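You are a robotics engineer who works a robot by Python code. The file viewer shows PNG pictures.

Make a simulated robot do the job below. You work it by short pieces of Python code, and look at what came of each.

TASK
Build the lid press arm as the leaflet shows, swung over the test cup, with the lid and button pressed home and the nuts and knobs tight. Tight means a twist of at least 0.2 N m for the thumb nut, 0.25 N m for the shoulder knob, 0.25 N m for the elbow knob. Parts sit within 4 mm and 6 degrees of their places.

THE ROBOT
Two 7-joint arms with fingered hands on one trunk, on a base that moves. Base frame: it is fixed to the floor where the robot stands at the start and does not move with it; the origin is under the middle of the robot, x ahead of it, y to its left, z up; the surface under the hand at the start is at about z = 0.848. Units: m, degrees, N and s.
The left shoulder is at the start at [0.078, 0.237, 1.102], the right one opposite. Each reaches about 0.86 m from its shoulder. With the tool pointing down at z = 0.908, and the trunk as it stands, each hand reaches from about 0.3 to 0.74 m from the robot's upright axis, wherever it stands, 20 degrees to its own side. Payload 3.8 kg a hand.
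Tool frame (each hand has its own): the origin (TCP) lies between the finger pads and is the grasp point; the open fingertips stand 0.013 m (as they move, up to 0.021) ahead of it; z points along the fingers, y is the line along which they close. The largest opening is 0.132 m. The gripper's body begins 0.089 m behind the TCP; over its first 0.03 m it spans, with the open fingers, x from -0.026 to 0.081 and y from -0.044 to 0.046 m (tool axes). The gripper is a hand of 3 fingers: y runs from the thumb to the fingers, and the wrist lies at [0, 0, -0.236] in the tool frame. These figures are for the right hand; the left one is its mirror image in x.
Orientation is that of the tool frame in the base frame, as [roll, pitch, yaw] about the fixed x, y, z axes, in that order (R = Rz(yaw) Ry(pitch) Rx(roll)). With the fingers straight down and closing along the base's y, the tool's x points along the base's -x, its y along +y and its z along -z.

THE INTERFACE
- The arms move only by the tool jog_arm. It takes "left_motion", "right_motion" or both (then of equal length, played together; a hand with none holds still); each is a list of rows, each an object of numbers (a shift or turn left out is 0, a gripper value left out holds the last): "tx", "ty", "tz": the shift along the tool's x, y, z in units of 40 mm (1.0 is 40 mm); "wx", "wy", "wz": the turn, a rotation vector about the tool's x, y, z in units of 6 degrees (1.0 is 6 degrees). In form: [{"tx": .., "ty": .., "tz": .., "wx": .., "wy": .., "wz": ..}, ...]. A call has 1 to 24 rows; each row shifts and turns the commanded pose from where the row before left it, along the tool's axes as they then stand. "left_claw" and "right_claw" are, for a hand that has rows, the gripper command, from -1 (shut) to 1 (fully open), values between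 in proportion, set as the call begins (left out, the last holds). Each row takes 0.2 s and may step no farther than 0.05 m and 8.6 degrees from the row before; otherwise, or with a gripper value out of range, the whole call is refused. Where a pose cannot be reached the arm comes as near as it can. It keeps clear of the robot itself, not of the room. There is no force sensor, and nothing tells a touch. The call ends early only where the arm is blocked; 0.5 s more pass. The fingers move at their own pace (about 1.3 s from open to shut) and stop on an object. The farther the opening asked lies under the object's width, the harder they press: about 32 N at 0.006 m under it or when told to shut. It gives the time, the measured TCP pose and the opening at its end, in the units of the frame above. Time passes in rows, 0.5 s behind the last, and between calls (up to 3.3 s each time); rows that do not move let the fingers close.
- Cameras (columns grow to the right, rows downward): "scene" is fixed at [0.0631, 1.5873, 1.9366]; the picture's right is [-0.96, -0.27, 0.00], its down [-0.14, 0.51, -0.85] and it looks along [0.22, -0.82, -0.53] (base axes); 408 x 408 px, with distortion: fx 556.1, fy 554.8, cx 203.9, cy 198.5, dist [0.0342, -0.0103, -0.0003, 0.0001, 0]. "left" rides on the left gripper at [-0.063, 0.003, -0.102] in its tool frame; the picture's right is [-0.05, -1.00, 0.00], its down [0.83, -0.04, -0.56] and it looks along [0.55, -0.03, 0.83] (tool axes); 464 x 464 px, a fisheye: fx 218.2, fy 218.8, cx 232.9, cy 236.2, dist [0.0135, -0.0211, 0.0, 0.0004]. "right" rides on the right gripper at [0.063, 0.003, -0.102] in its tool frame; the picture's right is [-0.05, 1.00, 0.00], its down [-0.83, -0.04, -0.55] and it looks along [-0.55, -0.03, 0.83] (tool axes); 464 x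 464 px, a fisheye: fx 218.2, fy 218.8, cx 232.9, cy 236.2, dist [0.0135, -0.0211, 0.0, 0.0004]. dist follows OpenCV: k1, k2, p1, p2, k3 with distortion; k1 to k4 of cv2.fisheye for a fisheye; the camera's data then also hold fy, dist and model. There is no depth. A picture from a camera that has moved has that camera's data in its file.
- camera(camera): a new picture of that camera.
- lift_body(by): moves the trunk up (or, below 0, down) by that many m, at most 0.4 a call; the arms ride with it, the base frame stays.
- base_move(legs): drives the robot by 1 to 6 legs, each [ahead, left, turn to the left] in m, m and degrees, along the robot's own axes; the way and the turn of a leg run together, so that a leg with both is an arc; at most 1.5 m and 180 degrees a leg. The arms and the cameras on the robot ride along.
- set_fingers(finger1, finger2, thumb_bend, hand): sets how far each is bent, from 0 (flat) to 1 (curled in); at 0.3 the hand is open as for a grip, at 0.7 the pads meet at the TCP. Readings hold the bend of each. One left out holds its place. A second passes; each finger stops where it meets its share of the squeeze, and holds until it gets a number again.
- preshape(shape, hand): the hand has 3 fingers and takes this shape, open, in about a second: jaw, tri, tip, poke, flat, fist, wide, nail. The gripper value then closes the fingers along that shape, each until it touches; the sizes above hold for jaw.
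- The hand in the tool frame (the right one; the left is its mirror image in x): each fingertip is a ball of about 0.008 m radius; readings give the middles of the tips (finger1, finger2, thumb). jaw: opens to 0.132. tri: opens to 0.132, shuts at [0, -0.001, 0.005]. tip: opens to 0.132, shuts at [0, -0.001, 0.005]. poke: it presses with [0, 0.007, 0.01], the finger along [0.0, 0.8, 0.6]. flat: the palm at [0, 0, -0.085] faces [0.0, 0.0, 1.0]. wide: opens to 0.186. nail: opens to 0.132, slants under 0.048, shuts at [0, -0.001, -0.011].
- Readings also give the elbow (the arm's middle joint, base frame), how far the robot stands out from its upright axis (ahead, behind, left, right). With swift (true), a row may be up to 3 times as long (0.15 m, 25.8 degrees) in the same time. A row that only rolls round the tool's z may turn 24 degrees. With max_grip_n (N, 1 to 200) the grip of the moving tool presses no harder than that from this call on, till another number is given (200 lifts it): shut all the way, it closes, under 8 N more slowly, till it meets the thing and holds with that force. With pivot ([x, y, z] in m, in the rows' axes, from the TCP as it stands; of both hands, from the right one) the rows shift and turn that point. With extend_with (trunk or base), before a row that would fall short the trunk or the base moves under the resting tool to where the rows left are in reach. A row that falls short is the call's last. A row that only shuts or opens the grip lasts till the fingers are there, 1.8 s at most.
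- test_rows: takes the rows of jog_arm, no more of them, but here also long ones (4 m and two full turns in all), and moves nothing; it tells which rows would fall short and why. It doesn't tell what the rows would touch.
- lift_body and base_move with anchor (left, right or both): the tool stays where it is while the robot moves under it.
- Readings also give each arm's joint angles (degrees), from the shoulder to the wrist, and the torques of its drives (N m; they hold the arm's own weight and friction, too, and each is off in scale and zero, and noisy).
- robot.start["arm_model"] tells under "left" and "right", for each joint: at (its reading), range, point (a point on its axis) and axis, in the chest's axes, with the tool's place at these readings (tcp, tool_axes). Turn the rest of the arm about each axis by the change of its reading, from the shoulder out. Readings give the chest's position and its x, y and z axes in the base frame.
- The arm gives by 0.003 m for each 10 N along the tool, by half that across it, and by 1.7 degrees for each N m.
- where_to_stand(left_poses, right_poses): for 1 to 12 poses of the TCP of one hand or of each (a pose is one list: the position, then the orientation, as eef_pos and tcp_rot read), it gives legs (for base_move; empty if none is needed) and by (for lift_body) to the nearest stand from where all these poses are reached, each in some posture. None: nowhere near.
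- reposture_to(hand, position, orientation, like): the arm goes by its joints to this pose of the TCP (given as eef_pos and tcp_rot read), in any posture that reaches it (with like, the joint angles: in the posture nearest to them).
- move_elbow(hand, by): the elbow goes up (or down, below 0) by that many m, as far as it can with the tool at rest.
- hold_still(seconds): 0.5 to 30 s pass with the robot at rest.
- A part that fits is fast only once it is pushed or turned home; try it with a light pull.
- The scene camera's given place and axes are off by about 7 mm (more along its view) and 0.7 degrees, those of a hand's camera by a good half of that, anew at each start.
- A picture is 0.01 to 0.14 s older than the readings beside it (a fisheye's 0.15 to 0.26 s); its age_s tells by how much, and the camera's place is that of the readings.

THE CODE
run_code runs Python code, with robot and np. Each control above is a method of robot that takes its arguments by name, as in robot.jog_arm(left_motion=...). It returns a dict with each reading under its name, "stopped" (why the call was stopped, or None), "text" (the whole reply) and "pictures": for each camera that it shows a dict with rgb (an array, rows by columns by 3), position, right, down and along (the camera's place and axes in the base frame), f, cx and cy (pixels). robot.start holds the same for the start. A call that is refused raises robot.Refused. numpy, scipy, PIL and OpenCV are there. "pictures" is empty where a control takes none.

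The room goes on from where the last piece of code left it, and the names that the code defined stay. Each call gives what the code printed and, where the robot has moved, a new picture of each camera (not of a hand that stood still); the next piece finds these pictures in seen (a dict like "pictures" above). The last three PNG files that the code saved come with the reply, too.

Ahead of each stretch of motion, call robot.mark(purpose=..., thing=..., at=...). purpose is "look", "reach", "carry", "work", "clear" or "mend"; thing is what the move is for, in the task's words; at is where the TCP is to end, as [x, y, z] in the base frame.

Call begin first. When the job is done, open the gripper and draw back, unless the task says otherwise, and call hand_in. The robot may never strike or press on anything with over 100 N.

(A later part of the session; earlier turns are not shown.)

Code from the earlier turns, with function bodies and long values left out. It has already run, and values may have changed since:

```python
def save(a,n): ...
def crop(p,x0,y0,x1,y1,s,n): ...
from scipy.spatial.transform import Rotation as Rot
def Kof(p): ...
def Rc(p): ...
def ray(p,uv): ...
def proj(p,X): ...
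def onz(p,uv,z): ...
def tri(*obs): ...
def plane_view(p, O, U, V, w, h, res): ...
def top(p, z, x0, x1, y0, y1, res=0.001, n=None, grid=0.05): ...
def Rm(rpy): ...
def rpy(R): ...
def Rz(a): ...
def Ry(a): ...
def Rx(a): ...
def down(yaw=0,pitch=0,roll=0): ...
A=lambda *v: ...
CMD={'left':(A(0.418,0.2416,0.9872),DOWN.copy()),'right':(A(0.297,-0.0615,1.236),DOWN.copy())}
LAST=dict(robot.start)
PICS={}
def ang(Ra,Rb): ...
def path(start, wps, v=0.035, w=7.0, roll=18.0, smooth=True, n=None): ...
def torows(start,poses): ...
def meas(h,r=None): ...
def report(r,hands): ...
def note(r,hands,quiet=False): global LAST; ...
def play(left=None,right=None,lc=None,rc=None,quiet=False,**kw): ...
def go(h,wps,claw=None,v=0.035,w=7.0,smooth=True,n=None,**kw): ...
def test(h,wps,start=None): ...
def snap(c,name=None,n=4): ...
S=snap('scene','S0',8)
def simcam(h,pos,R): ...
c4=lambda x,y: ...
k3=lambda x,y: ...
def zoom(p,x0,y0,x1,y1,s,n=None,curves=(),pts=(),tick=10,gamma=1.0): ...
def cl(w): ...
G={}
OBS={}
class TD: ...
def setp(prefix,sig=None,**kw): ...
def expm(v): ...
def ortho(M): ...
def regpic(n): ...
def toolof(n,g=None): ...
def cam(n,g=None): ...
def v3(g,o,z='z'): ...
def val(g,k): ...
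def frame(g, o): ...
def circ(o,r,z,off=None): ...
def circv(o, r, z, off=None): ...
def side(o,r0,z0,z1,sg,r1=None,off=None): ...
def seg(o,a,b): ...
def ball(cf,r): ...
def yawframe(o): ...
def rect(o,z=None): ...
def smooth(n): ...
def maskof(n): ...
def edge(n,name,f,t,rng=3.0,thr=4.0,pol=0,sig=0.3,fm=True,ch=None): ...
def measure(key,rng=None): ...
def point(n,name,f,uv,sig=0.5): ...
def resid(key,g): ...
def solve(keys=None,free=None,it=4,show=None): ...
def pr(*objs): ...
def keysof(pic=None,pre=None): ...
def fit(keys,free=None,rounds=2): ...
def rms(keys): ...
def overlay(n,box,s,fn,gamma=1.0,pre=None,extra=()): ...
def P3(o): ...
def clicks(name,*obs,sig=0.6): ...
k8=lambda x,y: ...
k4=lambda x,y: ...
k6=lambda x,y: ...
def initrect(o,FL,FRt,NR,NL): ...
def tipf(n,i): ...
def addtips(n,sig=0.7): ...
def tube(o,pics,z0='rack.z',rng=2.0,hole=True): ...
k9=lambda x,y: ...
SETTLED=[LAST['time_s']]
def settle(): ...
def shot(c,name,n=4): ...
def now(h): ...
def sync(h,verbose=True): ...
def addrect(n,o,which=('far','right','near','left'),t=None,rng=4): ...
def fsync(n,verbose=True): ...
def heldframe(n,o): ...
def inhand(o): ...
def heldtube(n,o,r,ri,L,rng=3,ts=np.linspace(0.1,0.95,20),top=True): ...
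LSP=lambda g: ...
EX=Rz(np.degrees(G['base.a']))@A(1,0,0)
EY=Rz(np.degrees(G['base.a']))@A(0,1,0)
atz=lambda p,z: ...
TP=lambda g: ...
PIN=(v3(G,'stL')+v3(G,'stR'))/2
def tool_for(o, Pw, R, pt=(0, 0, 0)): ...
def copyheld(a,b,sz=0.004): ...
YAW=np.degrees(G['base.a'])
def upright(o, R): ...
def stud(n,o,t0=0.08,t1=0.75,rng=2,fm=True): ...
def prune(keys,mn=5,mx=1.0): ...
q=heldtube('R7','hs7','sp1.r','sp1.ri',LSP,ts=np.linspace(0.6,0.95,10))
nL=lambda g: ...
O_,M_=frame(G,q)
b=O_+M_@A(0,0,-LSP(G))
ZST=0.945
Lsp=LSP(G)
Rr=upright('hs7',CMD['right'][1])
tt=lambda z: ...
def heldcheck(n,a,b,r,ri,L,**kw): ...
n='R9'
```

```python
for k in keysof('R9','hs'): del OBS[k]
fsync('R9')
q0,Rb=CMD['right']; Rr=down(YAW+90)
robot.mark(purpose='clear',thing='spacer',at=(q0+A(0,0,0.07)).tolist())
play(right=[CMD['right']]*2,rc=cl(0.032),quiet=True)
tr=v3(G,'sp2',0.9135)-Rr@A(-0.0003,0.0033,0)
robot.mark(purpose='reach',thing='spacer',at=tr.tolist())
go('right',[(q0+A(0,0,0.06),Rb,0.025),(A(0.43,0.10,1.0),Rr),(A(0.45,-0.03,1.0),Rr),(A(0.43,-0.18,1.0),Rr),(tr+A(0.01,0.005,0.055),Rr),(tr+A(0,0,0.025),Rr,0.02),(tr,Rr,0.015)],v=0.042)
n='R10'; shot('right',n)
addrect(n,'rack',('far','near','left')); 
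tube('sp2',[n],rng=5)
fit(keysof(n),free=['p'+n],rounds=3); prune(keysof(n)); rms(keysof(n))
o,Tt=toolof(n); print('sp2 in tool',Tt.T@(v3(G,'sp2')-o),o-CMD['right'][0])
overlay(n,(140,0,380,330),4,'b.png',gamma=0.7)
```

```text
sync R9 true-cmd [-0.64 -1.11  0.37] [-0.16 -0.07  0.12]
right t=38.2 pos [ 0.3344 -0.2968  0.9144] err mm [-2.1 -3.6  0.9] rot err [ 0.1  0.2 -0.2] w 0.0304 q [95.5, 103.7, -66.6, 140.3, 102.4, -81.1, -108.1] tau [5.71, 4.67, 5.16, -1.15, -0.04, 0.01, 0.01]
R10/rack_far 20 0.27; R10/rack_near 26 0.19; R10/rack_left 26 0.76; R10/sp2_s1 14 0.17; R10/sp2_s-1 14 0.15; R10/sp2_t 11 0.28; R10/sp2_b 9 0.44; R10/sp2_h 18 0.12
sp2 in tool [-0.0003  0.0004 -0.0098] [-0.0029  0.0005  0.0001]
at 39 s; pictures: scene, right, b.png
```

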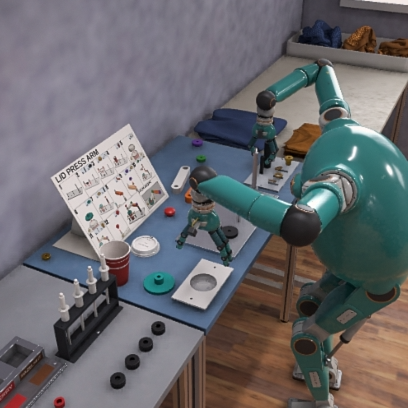

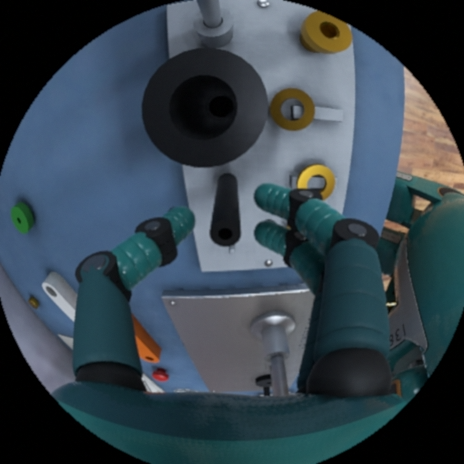

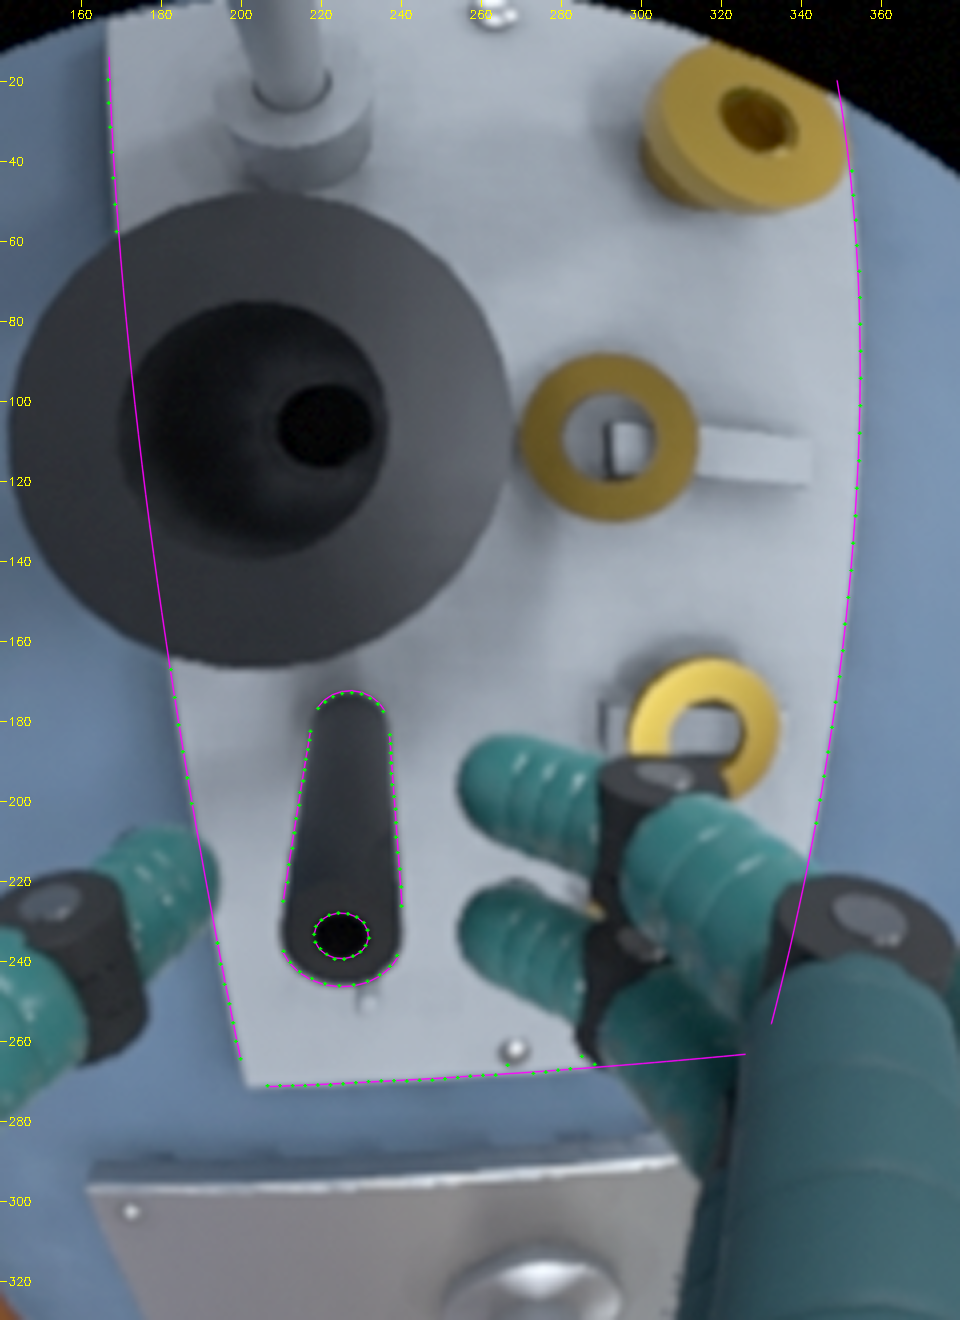

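```python
CMD['right']=(CMD['right'][0],expm(np.radians([-0.13,0.13,-0.19]))@CMD['right'][1])
CMD['left']=(CMD['left'][0],expm(np.radians([0.12,0.28,0.23]))@CMD['left'][1])
def fsync(n,verbose=True):
    h=PICS[n]['cam']; p,R=toolof(n)
    if verbose: print('sync',n,'true-cmd',np.round((p-CMD[h][0])*1000,2),np.round(np.degrees(Rot.from_matrix(R@CMD[h][1].T).as_rotvec()),2))
    CMD[h]=(p,CMD[h][1])
def aim(n,o,pt,level=True,dyaw=0):
    h=PICS[n]['cam']; p,R=toolof(n); Rn=Rz(dyaw)@(upright(o,R) if level else R); Rraw=Rn@R.T@CMD[h][1]
    return lambda Pw:(tool_for(o,Pw,Rn,pt),Rraw)
def close(h,f,pose=None,tries=4):
    r=play(**{h:[pose or CMD[h]]*3,h[0]+'c':-1},max_grip_n=f,quiet=True); w=r[h+'_width']
    for i in range(tries):
        r=robot.hold_still(seconds=0.5); note(r,[],True); SETTLED[0]=r['time_s']
        if abs(r[h+'_width']-w)<0.0015: break
        w=r[h+'_width']
    report(r,[h]); print('tips',r[h+'_fingertips']); return r
fsync('R10')
tr=v3(G,'sp2',0.9135)-Rr@A(-0.0003,0.0033,0)
close('right',8,(tr,Rr))
n='R11'; shot('right',n)
addrect(n,'rack',('far','near')); edge(n,'sleeve_t',circ('sleeve','sleeve.r','sleeve.z'),np.arange(0,360,10.),rng=8,fm=False)
addrect(n,'base',('right',))
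fit(keysof(n),free=['p'+n],rounds=3); prune(keysof(n))
o,Tt=toolof(n); x=Tt.T@(v3(G,'sp2',G['rack.z']+LSP(G))-o); print(x)
setp('h11',x=x[0],y=x[1],z=(x[2],0.0005),rx=(0,0.05),ry=(0,0.05))
heldtube(n,'h11','sp1.r','sp1.ri',LSP,ts=np.linspace(0.6,0.95,10),rng=4)
fit(keysof(n),free=['p'+n,'h11'],rounds=3); rms(keysof(n)); pr('p'+n,'h11')
overlay(n,(170,140,300,280),6,'b.png',gamma=0.7)
```

```text
sync R10 true-cmd [-2.88  0.55  0.07] [ 0.18  0.   -0.12]
right t=40.8 pos [ 0.3368 -0.2953  0.9128] err mm [ 0.3 -2.1 -0.7] rot err [0.1 0.1 0.2] w 0.0049 q [95.5, 103.4, -66.6, 139.7, 102.3, -81.2, -108.8] tau [6.25, 5.42, 5.24, -1.17, 0.02, -0.12, -0.03]
tips [[0.0127, 0.0097, 0.0043], [-0.0115, 0.0103, 0.0055], [-0.0002, -0.0123, 0.0038]]
[-0.0005  0.0029 -0.0087]
R11/rack_far 18 0.68; R11/rack_near 29 0.48; R11/sleeve_t 36 0.50; R11/base_right 29 0.78; R11/h11_s1 10 0.16; R11/h11_s-1 5 1.12; R11/h11_b 13 0.12; R11/h11_t 14 0.75; R11/h11_h 24 0.15
pR11 tx=-0.7(0.0) ty=1.1(0.0) tz=-0.1(0.1) rx=1.1(0.5) ry=1.1(0.4) rz=-0.9(0.7)
h11 x=-0.6(0.2) y=2.7(0.0) z=-9.7(0.3) rx=7.3(1.2) ry=11.2(2.4)
at 41 s; pictures: scene, right, b.png
```

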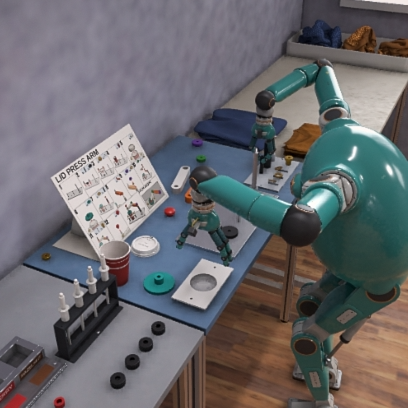

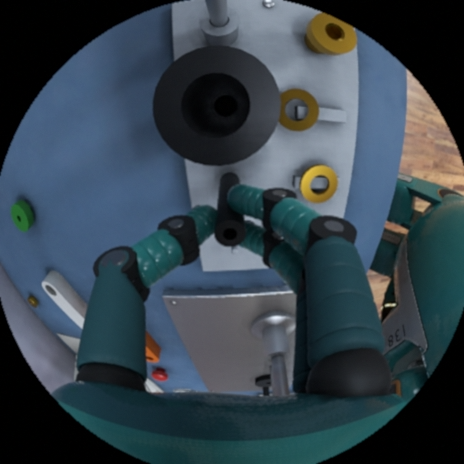

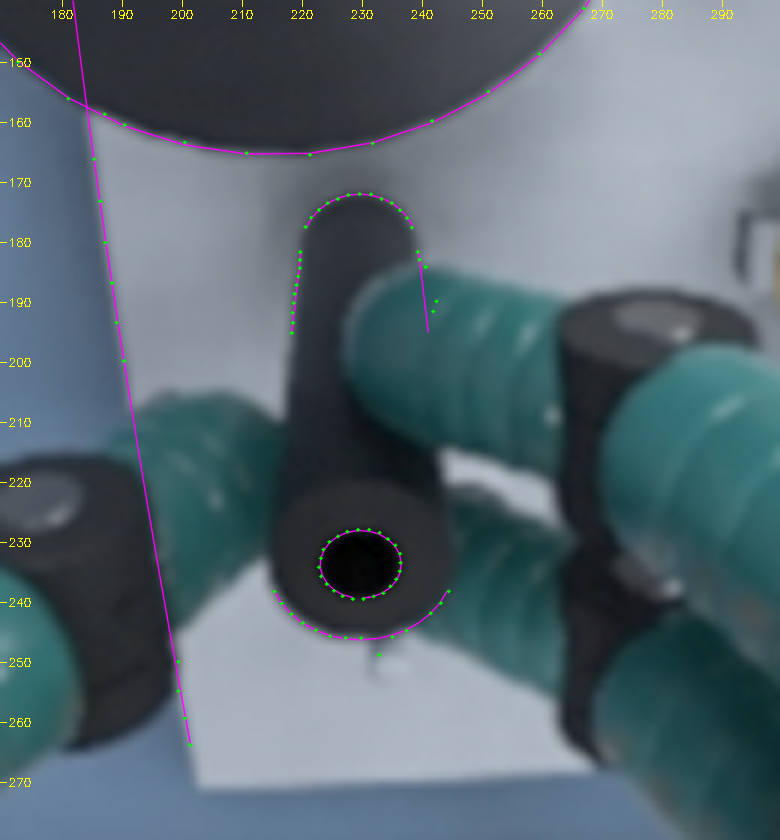

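```python
del OBS[('R11','h11_s-1')]
fsync('R11'); q0,Rb=CMD['right']
f=aim('R11','h11',(0,0,-LSP(G))); tr,Rr=f(v3(G,'stR',0.954))
robot.mark(purpose='carry',thing='spacer',at=tr.tolist())
go('right',[(q0+A(0,0,0.025),Rb,0.012),(q0+A(0.02,0.005,0.08),Rr,0.025),(A(0.435,-0.18,1.03),Rr),(A(0.445,-0.02,1.04),Rr),(tr+A(0.04,-0.005,0.015),Rr),(tr,Rr,0.02)],v=0.04)
n='R12'; shot('right',n); shot('left','L12')
zoom(PICS[n],80,0,400,320,4,'a.png',gamma=0.8); zoom(PICS['L12'],220,275,280,385,9,'b.png',gamma=0.8)
```

```text
sync R11 true-cmd [-0.41 -0.04 -0.04] [0.29 0.12 0.2 ]
right t=44.8 pos [0.3508 0.0573 1.0181] err mm [-0.4 -1.8 -1.4] rot err [-0.2 -0.1  0.1] w 0.0051 q [130.4, 35.2, -69.2, 105.9, 111.1, -93.5, -67.2] tau [12.82, 4.84, 6.46, -2.12, 0.08, -0.05, -0.04]
at 45 s; pictures: scene, right, a.png, b.png
```

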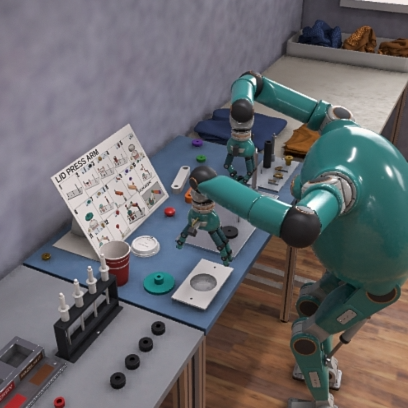

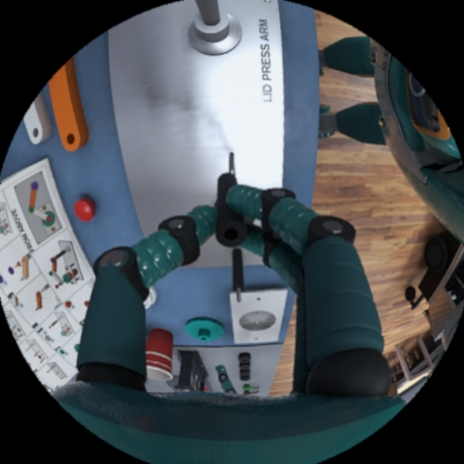

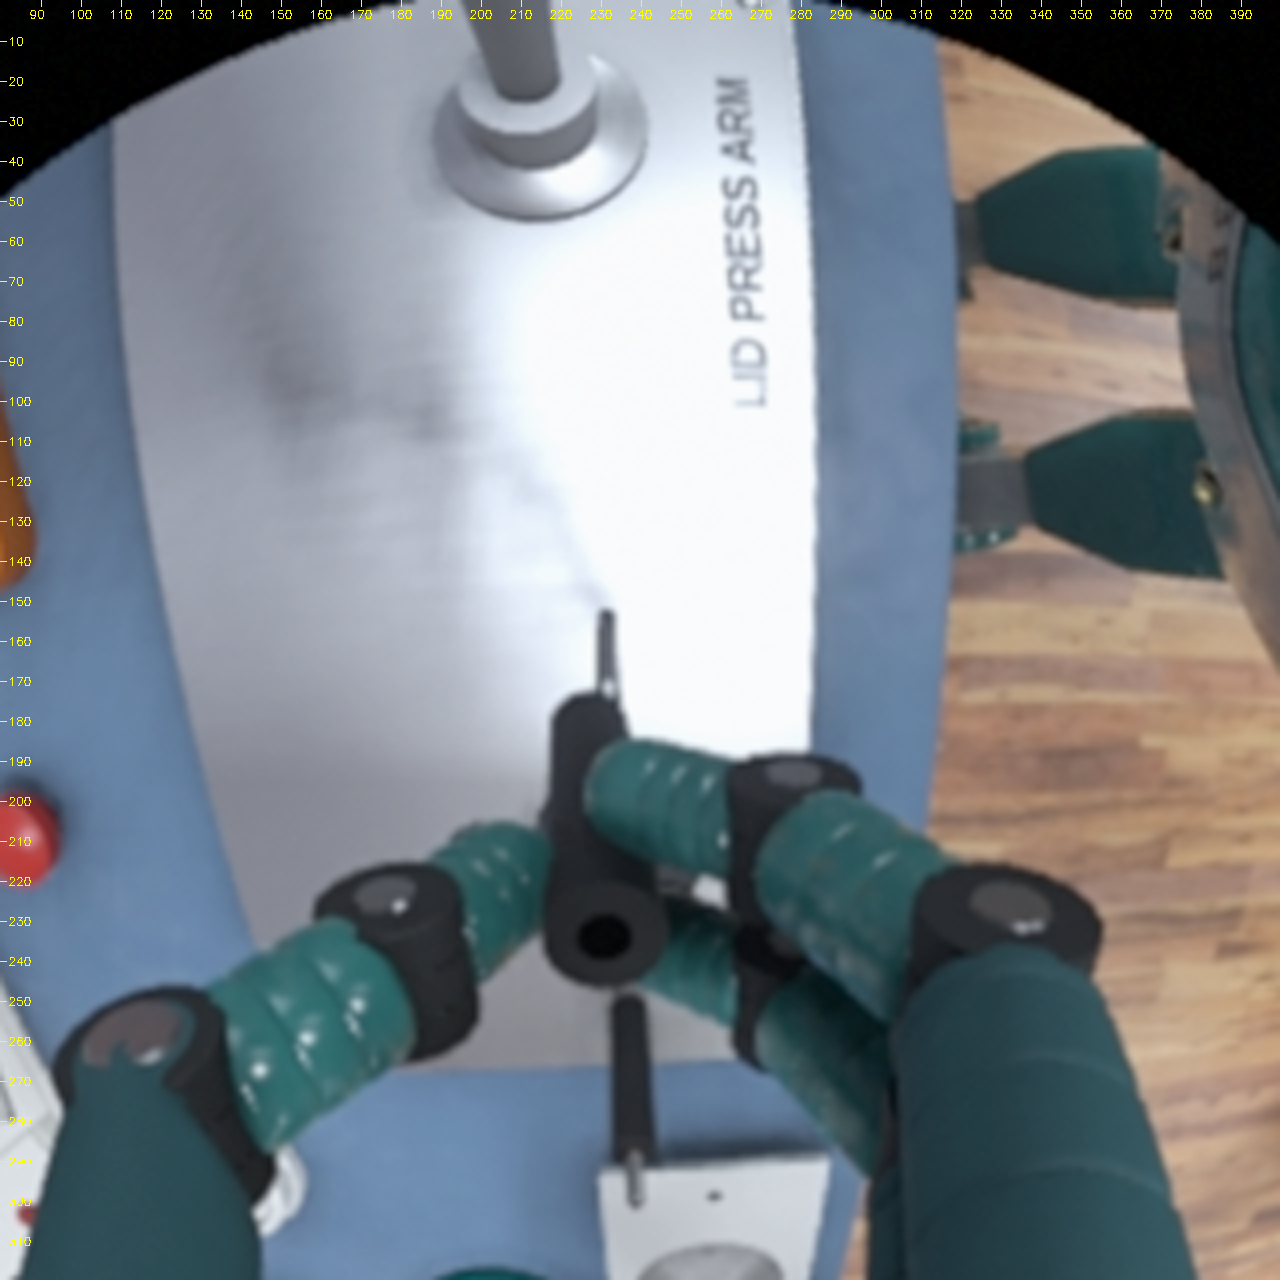

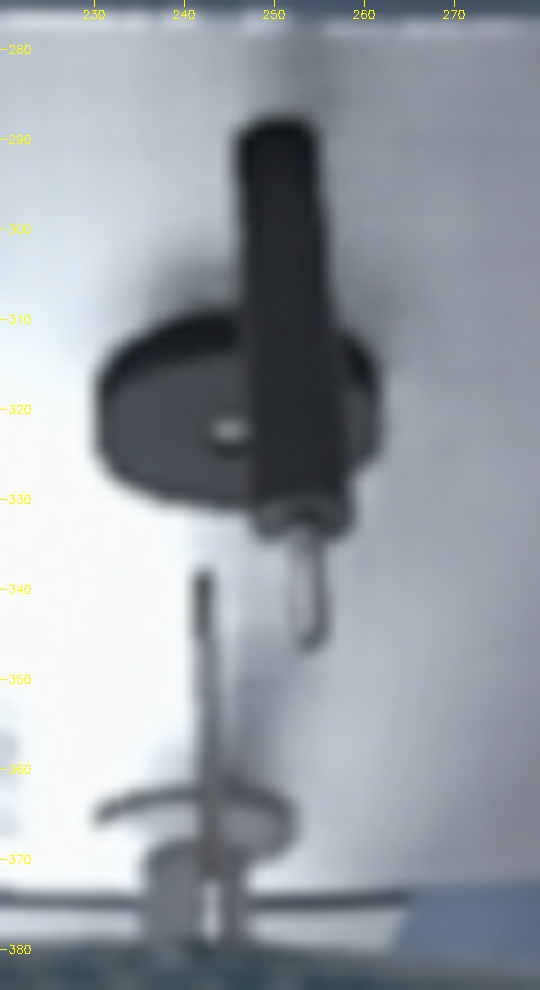

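```python
n='R12'
addrect(n,'base',('far','left','near'),rng=3); addrect(n,'hold',('far','right','near'),rng=3)
fit(keysof(n),free=['p'+n],rounds=2)
stud(n,'stR',0.1,0.7,fm=False)
edge(n,'stR_b',circv('stR','stR.r','base.z'),np.arange(-40,41,20.),rng=2,fm=False,sig=0.4)
def spacer_on(n,o,t0=0.1,t1=0.9,rng=2,fm=True):
    for sg in (1,-1): edge(n,o+'_sp%d'%sg,side(o,'sp1.r','base.z',lambda g:g['base.z']+LSP(g),sg),np.linspace(t0,t1,16),rng=rng,fm=fm)
spacer_on(n,'stL',fm=False)
setp('foot',r=0.030,z=0.856,rc=0.016,zc=0.888)
edge(n,'foot_b',circv('post','foot.r','base.z'),np.arange(-80,81,8.),rng=4,fm=False,pol=0)
edge(n,'foot_c',circv('post','foot.rc','foot.zc'),np.arange(-80,81,8.),rng=4,fm=False)
for sg in (1,-1): edge(n,'post_s%d'%sg,side('post','post.r',0.895,0.96,sg),np.linspace(0.0,1,12),rng=3,fm=False)
copyheld('h11','h12',0.0007); q=heldtube(n,'h12','sp1.r','sp1.ri',LSP,ts=np.linspace(0.72,0.95,8))
OBS[(n,'h12_b')]['t0']=np.r_[-66:-40:8.,0:67:8.]
fit(keysof(n),free=['p'+n,'h12','foot'],rounds=3); prune(keysof(n)); 
for k in [k for k in OBS if k[0] in ('R10','R11') and not k[1].startswith('h11')]: OBS[k]['sig']=0.6
solve(it=3)
rms(keysof(n)); pr('p'+n,'h11','h12','stR','stL','post','foot')
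def tipof(n,o,pt):
    O_,M_=frame(G,heldframe(n,o)); return O_+M_@np.array(pt,float),M_[:,2]
b,ax=tipof(n,'h12',(0,0,-LSP(G))); print(b,(b-v3(G,'stR',ZST))*1e3,ax)
save(np.hstack([overlay(n,(200,140,260,250),9,None,gamma=0.8),overlay(n,(180,0,290,110),9,None,gamma=0.8)]),'a.png')
```

```text
R12/base_far 29 0.13; R12/base_left 18 1.01; R12/base_near 25 0.16; R12/hold_far 40 0.14; R12/hold_right 39 0.66; R12/hold_near 40 0.14; R12/stR_s1 20 0.23; R12/stR_s-1 20 0.28; R12/stR_b 5 0.65; R12/stL_sp1 16 0.35; R12/stL_sp-1 16 0.28; R12/foot_b 21 0.13; R12/foot_c 20 0.09; R12/post_s1 7 0.10; R12/post_s-1 8 0.11; R12/h12_s1 8 0.09; R12/h12_s-1 5 1.13; R12/h12_b 13 0.69; R12/h12_t 15 0.72; R12/h12_h 24 0.13
pR12 tx=0.9(0.3) ty=-0.3(0.4) tz=0.8(0.4) rx=1.7(1.0) ry=-0.5(1.0) rz=0.2(0.6)
h11 x=-0.7(0.4) y=2.6(0.2) z=-9.3(0.4) rx=8.4(1.5) ry=9.6(2.9)
h12 x=-0.6(0.4) y=3.2(0.2) z=-9.9(0.4) rx=40.9(1.5) ry=6.5(3.1)
stR x=348.7(0.3) y=60.2(0.4) z=954.9(14.0) r=2.8(0.0)
stL x=378.7(0.3) y=209.4(0.4) z=946.4(20.0) r=2.8(0.0)
post x=328.0(0.3) y=-93.1(0.4) r=7.8(0.0) z0=890.0(0.0) z1=1030.0(0.0)
foot r=30.6(0.2) z=856.0(0.0) rc=16.1(0.2) zc=897.5(1.1)
[0.3519 0.059  0.9537] [ 3.2089 -1.2526  8.7348] [-0.0384  0.006   0.9992]
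at 45 s; pictures: a.png
```

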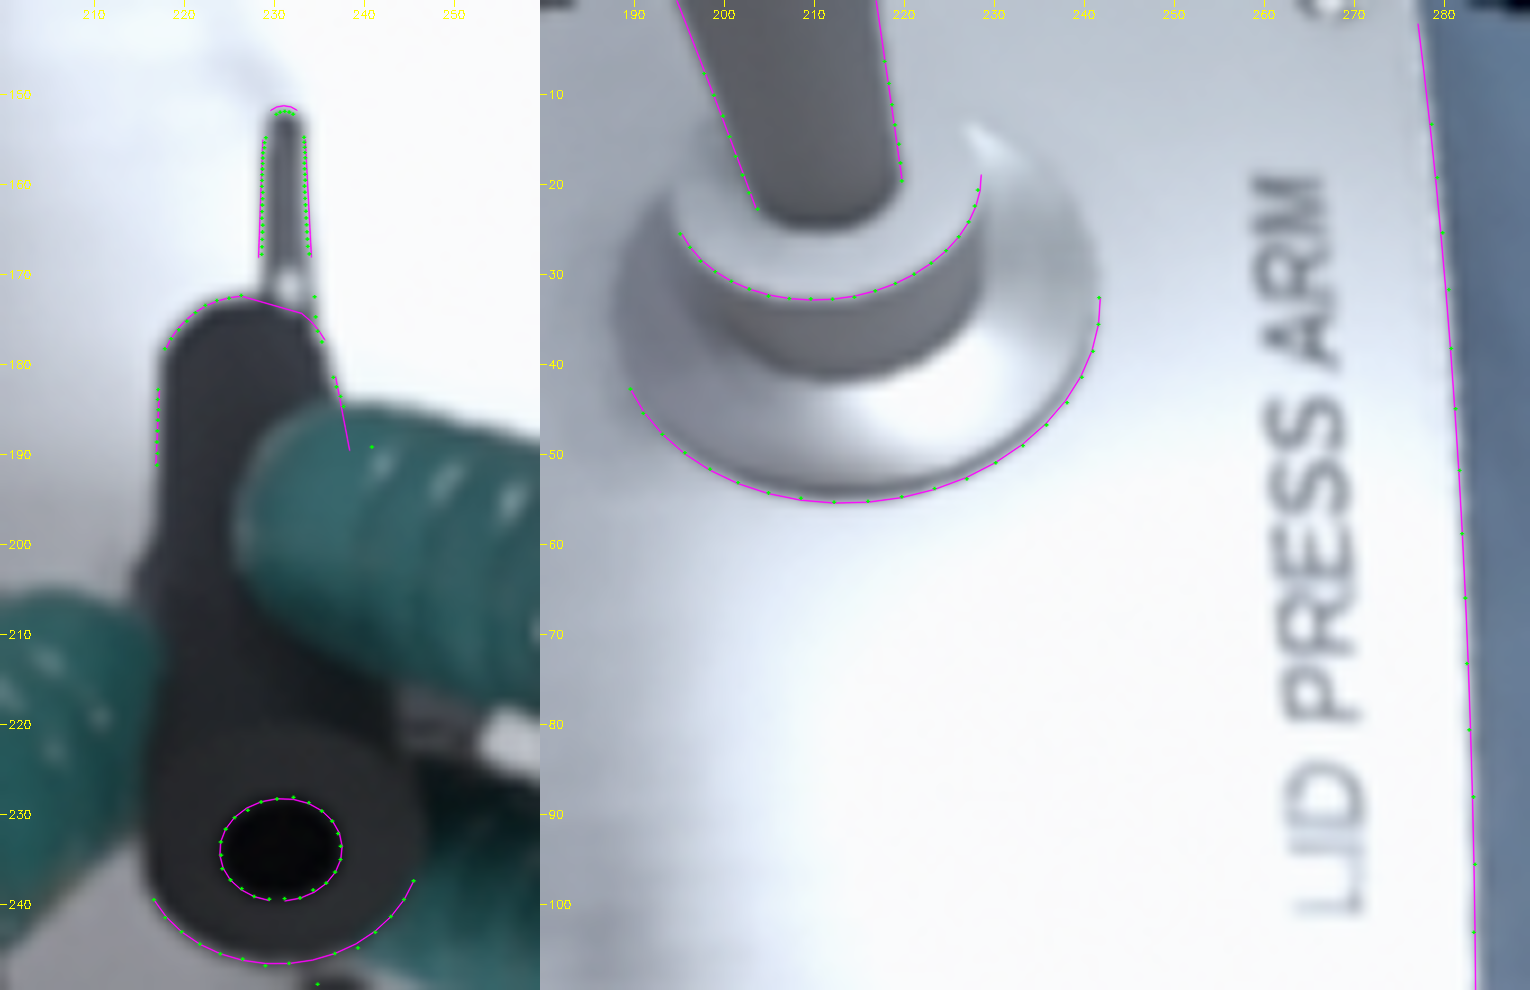

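```python
fsync('R12'); f=aim('R12','h12',(0,0,-LSP(G)))
play(right=[f(v3(G,'stR',z)+0.0003*EY) for z in (0.951,0.949)],quiet=True)
def copyobs(a,b,skip=('h',),rng=3,only=None):
    for k in keysof(a):
        o=OBS[k]
        if 'pt' in o or k[1].startswith('tip') or (k[1][0]=='h' and not k[1].startswith('hold')): continue
        if only is not None and not k[1].startswith(only): continue
        edge(b,k[1],o['f'],o['t0'],rng=rng,thr=o['thr'],fm=o['fm'],sig=o['sig'],pol=o['pol'],ch=o['ch'])
def locate(a,b,**kw):
    copyobs(a,b,**kw); fit(keysof(b),free=['p'+b+'.'],rounds=2)
    for k in keysof(b): OBS[k]['rng']=1.8
    fit(keysof(b),free=['p'+b+'.'],rounds=1); prune(keysof(b))
n='R13'; shot('right',n); locate('R12',n)
copyheld('h12','h13',0.0004); q=heldtube(n,'h13','sp1.r','sp1.ri',LSP,ts=np.linspace(0.78,0.95,8),rng=1.5)
OBS[(n,'h13_b')]['t0']=np.r_[-66:-24:8.,26:67:8.]
fit(keysof(n),free=['p'+n,'h13'],rounds=2); pr('h12','h13'); rms(keysof(n))
b,ax=tipof(n,'h13',(0,0,-LSP(G))); print(b,(b-v3(G,'stR',ZST))*1e3,ax)
overlay(n,(200,140,260,250),9,'a.png',gamma=0.8)
```

```text
sync R12 true-cmd [ 0.87 -0.75 -0.39] [ 0.06 -0.14  0.14]
h12 x=-0.6(0.4) y=3.2(0.2) z=-9.9(0.4) rx=40.9(1.5) ry=6.5(3.1)
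h13 x=-0.6(0.2) y=3.2(0.0) z=-9.9(0.3) rx=42.0(1.2) ry=5.8(2.3)
R13/base_far 30 0.14; R13/base_left 19 0.22; R13/base_near 25 0.23; R13/hold_far 40 0.13; R13/hold_right 38 0.45; R13/hold_near 40 0.16; R13/stR_s1 20 0.29; R13/stR_s-1 20 0.29; R13/stR_b 5 0.75; R13/stL_sp1 16 0.24; R13/stL_sp-1 16 0.25; R13/foot_b 21 0.14; R13/foot_c 20 0.10; R13/post_s1 6 0.12; R13/post_s-1 6 0.20; R13/h13_s1 8 0.10; R13/h13_s-1 6 0.30; R13/h13_b 12 0.19; R13/h13_t 15 0.18; R13/h13_h 24 0.13
[0.3498 0.0606 0.9495] [1.0873 0.3313 4.5275] [-0.001  -0.0019  1.    ]
at 47 s; pictures: scene, right, a.png
```

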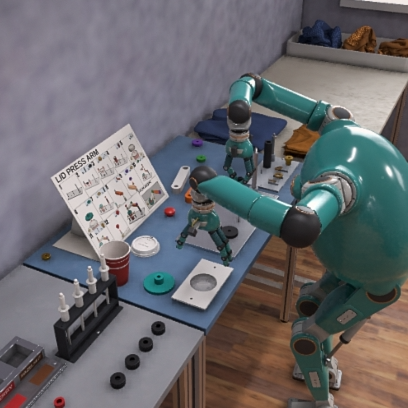

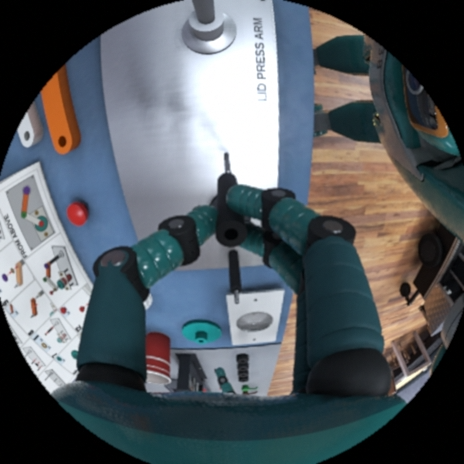

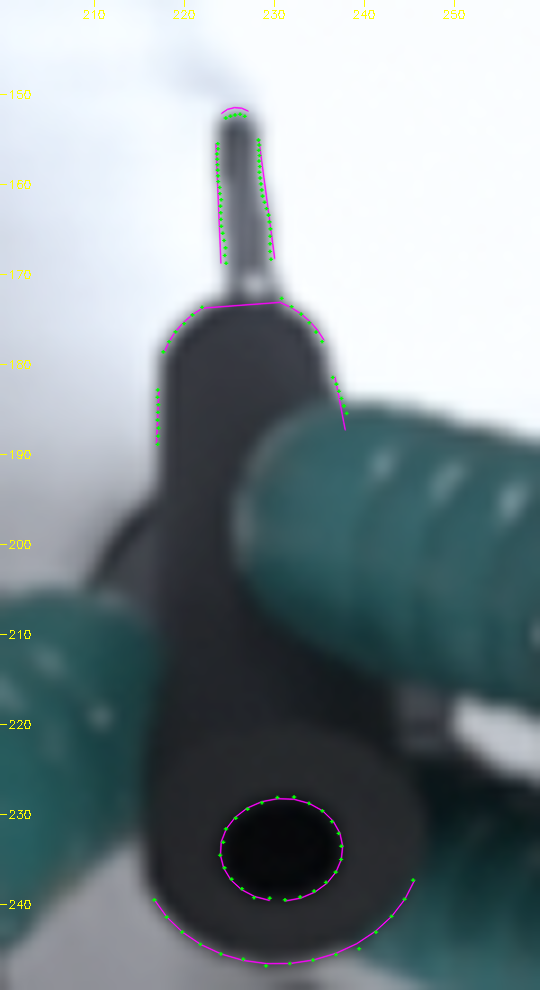

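```python
fsync('R13'); f=aim('R13','h13',(0,0,-LSP(G)),level=False)
robot.mark(purpose='carry',thing='spacer',at=f(v3(G,'stR',0.8515))[0].tolist())
play(right=[f(v3(G,'stR',z)+0.0003*EY) for z in (0.948,0.9465,0.945,0.9435,0.941,0.938,0.935)])
n='R14'; shot('right',n)
heldcheck(n,'h13','h14','sp1.r','sp1.ri',LSP,ts=np.linspace(0.78,0.95,8))
overlay(n,(200,140,260,250),9,'a.png',gamma=0.8)
```

```text
sync R13 true-cmd [ 0.98 -0.1   0.53] [ 0.14 -0.13  0.11]
right t=48.3 pos [0.3515 0.0571 0.9998] err mm [ 0.2 -2.2 -0.5] rot err [0.1 0.  0. ] w 0.0051 q [127.7, 34.9, -69.7, 106.1, 110.4, -92.2, -67.8] tau [13.05, 4.6, 6.36, -1.51, -0.02, 0.0, 0.01]
h13 x=-0.6(0.2) y=3.2(0.0) z=-9.9(0.3) rx=42.0(1.2) ry=5.8(2.3)
h14 x=-0.4(0.3) y=2.7(0.0) z=-9.8(0.5) rx=23.9(1.4) ry=-6.1(2.9)
at 49 s; pictures: scene, right, a.png
```

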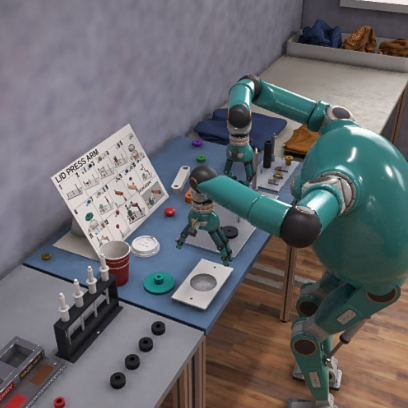

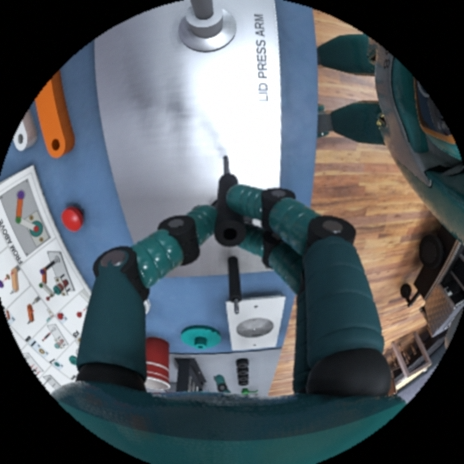

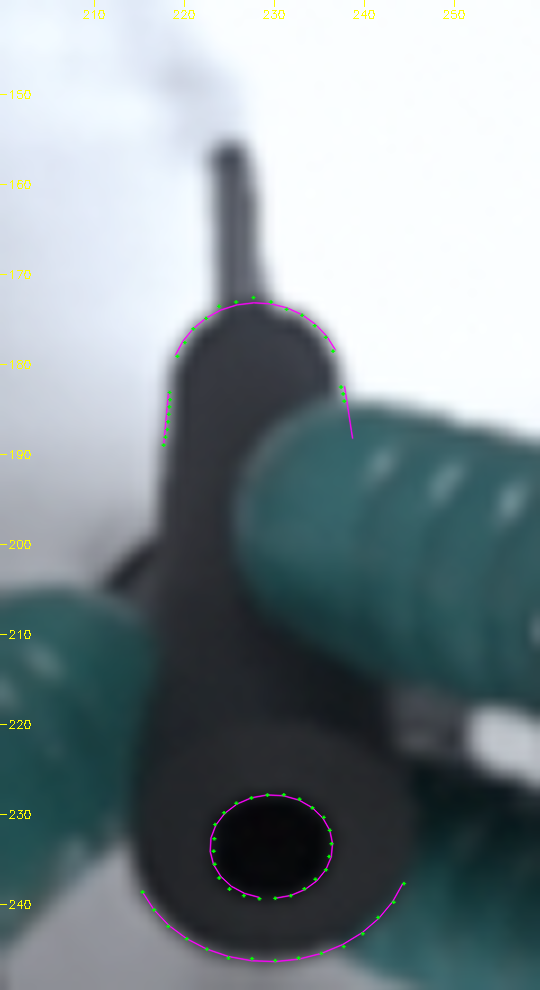

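```python
play(right=path(CMD['right'],[f(v3(G,'stR',0.8515)+0.0002*EY+0.0003*EX)],v=0.016))
n='R15'; shot('right',n)
N1,e=tri((cam('R2'),k3(175,716)),(cam('R0'),k3(597,862)),(cam('L1'),c4(1304,790))); print('nut1',N1,e)
N2=onz(cam('S0'),(45.8,256),0.850); print('nut2',N2)
for h,N in (('right',N1),('left',N2)):
    for yaw in (0,-60,60):
        print(h,yaw,robot.where_to_stand(**{h+'_poses':[list(atz(N,0.855))+list(rpy(down(yaw)))]})['text'])
zoom(PICS[n],130,20,330,280,4,'a.png',gamma=0.8)
top(cam('S0'),0.845,0.5,1.0,0.1,0.7,0.0006,'b.png')
```

```text
right t=50.5 pos [0.3517 0.0591 0.9153] err mm [ 0.1 -0.1 -1.5] rot err [0.1 0.  0. ] w 0.0051 q [119.8, 32.7, -76.1, 109.8, 100.6, -85.7, -65.9] tau [13.3, 4.21, 6.56, -0.83, 0.01, 0.0, -0.04]
nut1 [ 0.7632 -0.1941  0.8463] [0.0009 0.0016 0.0025]
nut2 [0.8829 0.3978 0.85  ]
right 0 legs: [[0.075, 0.0, 0.0], [0.0, 0.0, 30.0]]
by: 0.0
right -60 legs: [[0.075, 0.0, 0.0], [0.0, 0.0, 30.0]]
by: 0.0
right 60 legs: [[0.075, 0.0, 0.0], [0.0, 0.0, 30.0]]
by: 0.0
left 0 legs: [[0.15, 0.225, 0.0], [0.0, 0.0, -30.0]]
by: 0.0
left -60 legs: [[0.15, 0.225, 0.0], [0.0, 0.0, -30.0]]
by: 0.0
left 60 legs: [[0.15, 0.225, 0.0], [0.0, 0.0, -30.0]]
by: 0.0
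at 51 s; pictures: scene, right, a.png, b.png
```

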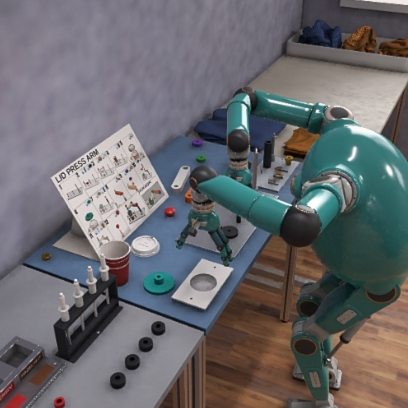

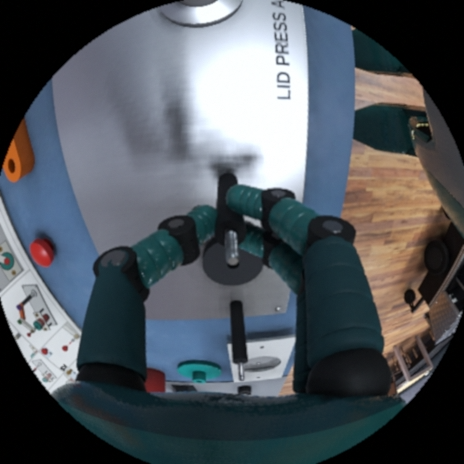

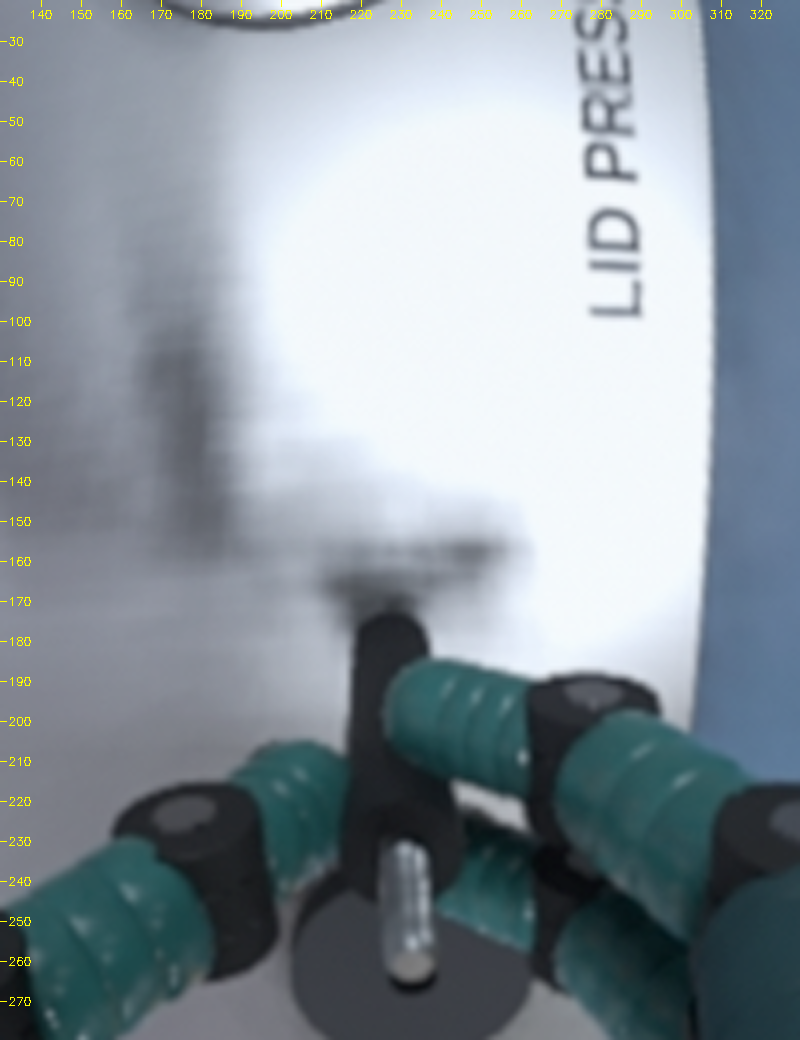

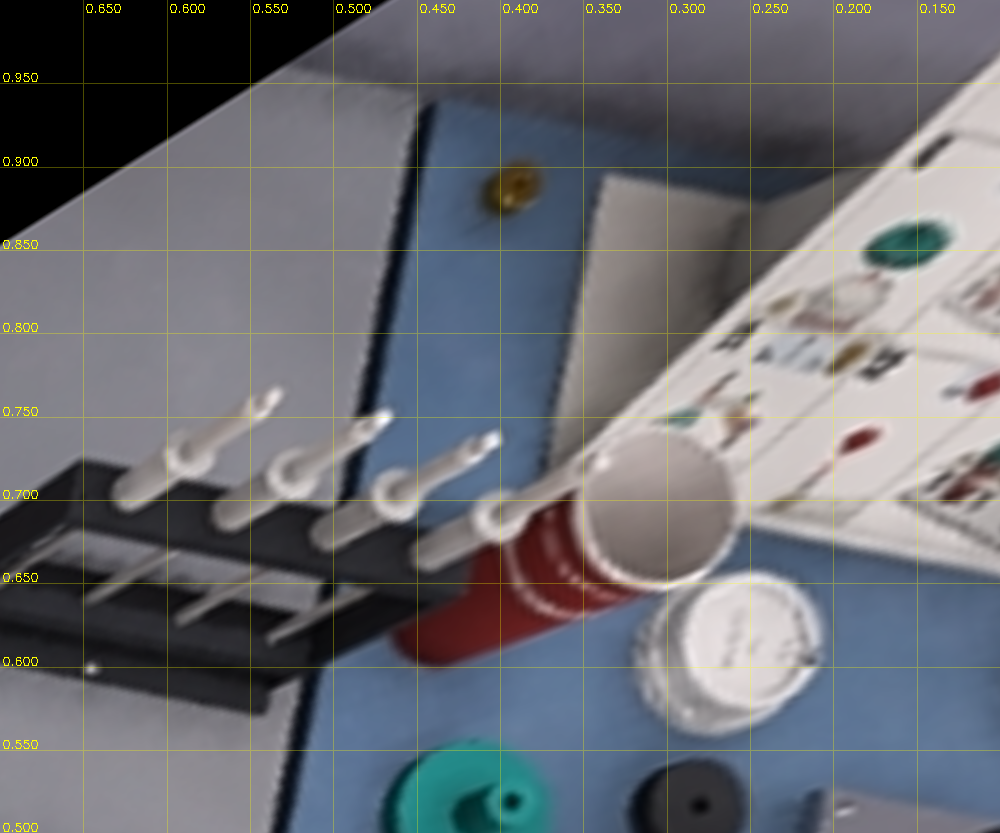

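```python
c=cam('S0')
def ring(x,y,z,a,b=None): 
    t=np.radians(np.arange(0,361,10)); return np.stack([x+a*np.cos(t),y+(b or a)*np.sin(t),np.full(len(t),z)],1)
cv_=[proj(c,np.linspace([x,0,0],[x,0,1.4],20)) for x in (-0.2,-0.1,0,0.1,0.2)]+[proj(c,np.linspace([-0.25,0,z],[0.2,0,z],20)) for z in (0,0.2,0.4,0.6,0.7,0.8,0.9,1.0,1.1,1.2,1.3)]
zoom(S,240,100,408,408,4,'a.png',curves=cv_,tick=20)
zoom(PICS['L7'],0,100,240,400,4,'b.png',tick=20)
zoom(PICS['R12'],280,0,464,300,4,'c.png',tick=20)
for n,uv in (('L7',(168,232)),('L7',(163,42)),('R12',(319,120)),('R2b',(338,100)),('R0',(300,95)),('R0',(81,97))): 
    x=onz(cam(n),uv,0.839); print(n,x,x@EX,x@EY)
for nm,x in (('N1',N1),('N2',N2),('post',v3(G,'post',0)),('pin',PIN)): print(nm,x@EX,x@EY)
print('wall',onz(c,(24,263),0.839)@EX,onz(cam('R0'),(180,295),0.839)@EX)
```

```text
L7 [0.2816 0.3245 0.839 ] 0.21199763266941773 0.37369742592148214
L7 [0.3311 0.5528 0.839 ] 0.21553748610531592 0.6072381629737259
R12 [0.2275 0.0412 0.839 ] 0.2149326065702041 0.08529289731055029
R2b [ 0.1685 -0.2863  0.839 ] 0.22170777483650497 -0.24746094710383532
R0 [0.2124 0.0977 0.839 ] 0.18895859323696526 0.1376552463317263
R0 [ 0.1375 -0.4203  0.839 ] 0.21778065351737477 -0.38489855123207245
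N1 0.7865068485121934 -0.03972354103800237
N2 0.7870564826327716 0.5642527495679784
post 0.3399794883737113 -0.026580103401051866
pin 0.3295617781899248 0.20398155284789637
wall 0.8345570313356576 0.8459862718712122
at 51 s; pictures: a.png, b.png, c.png
```

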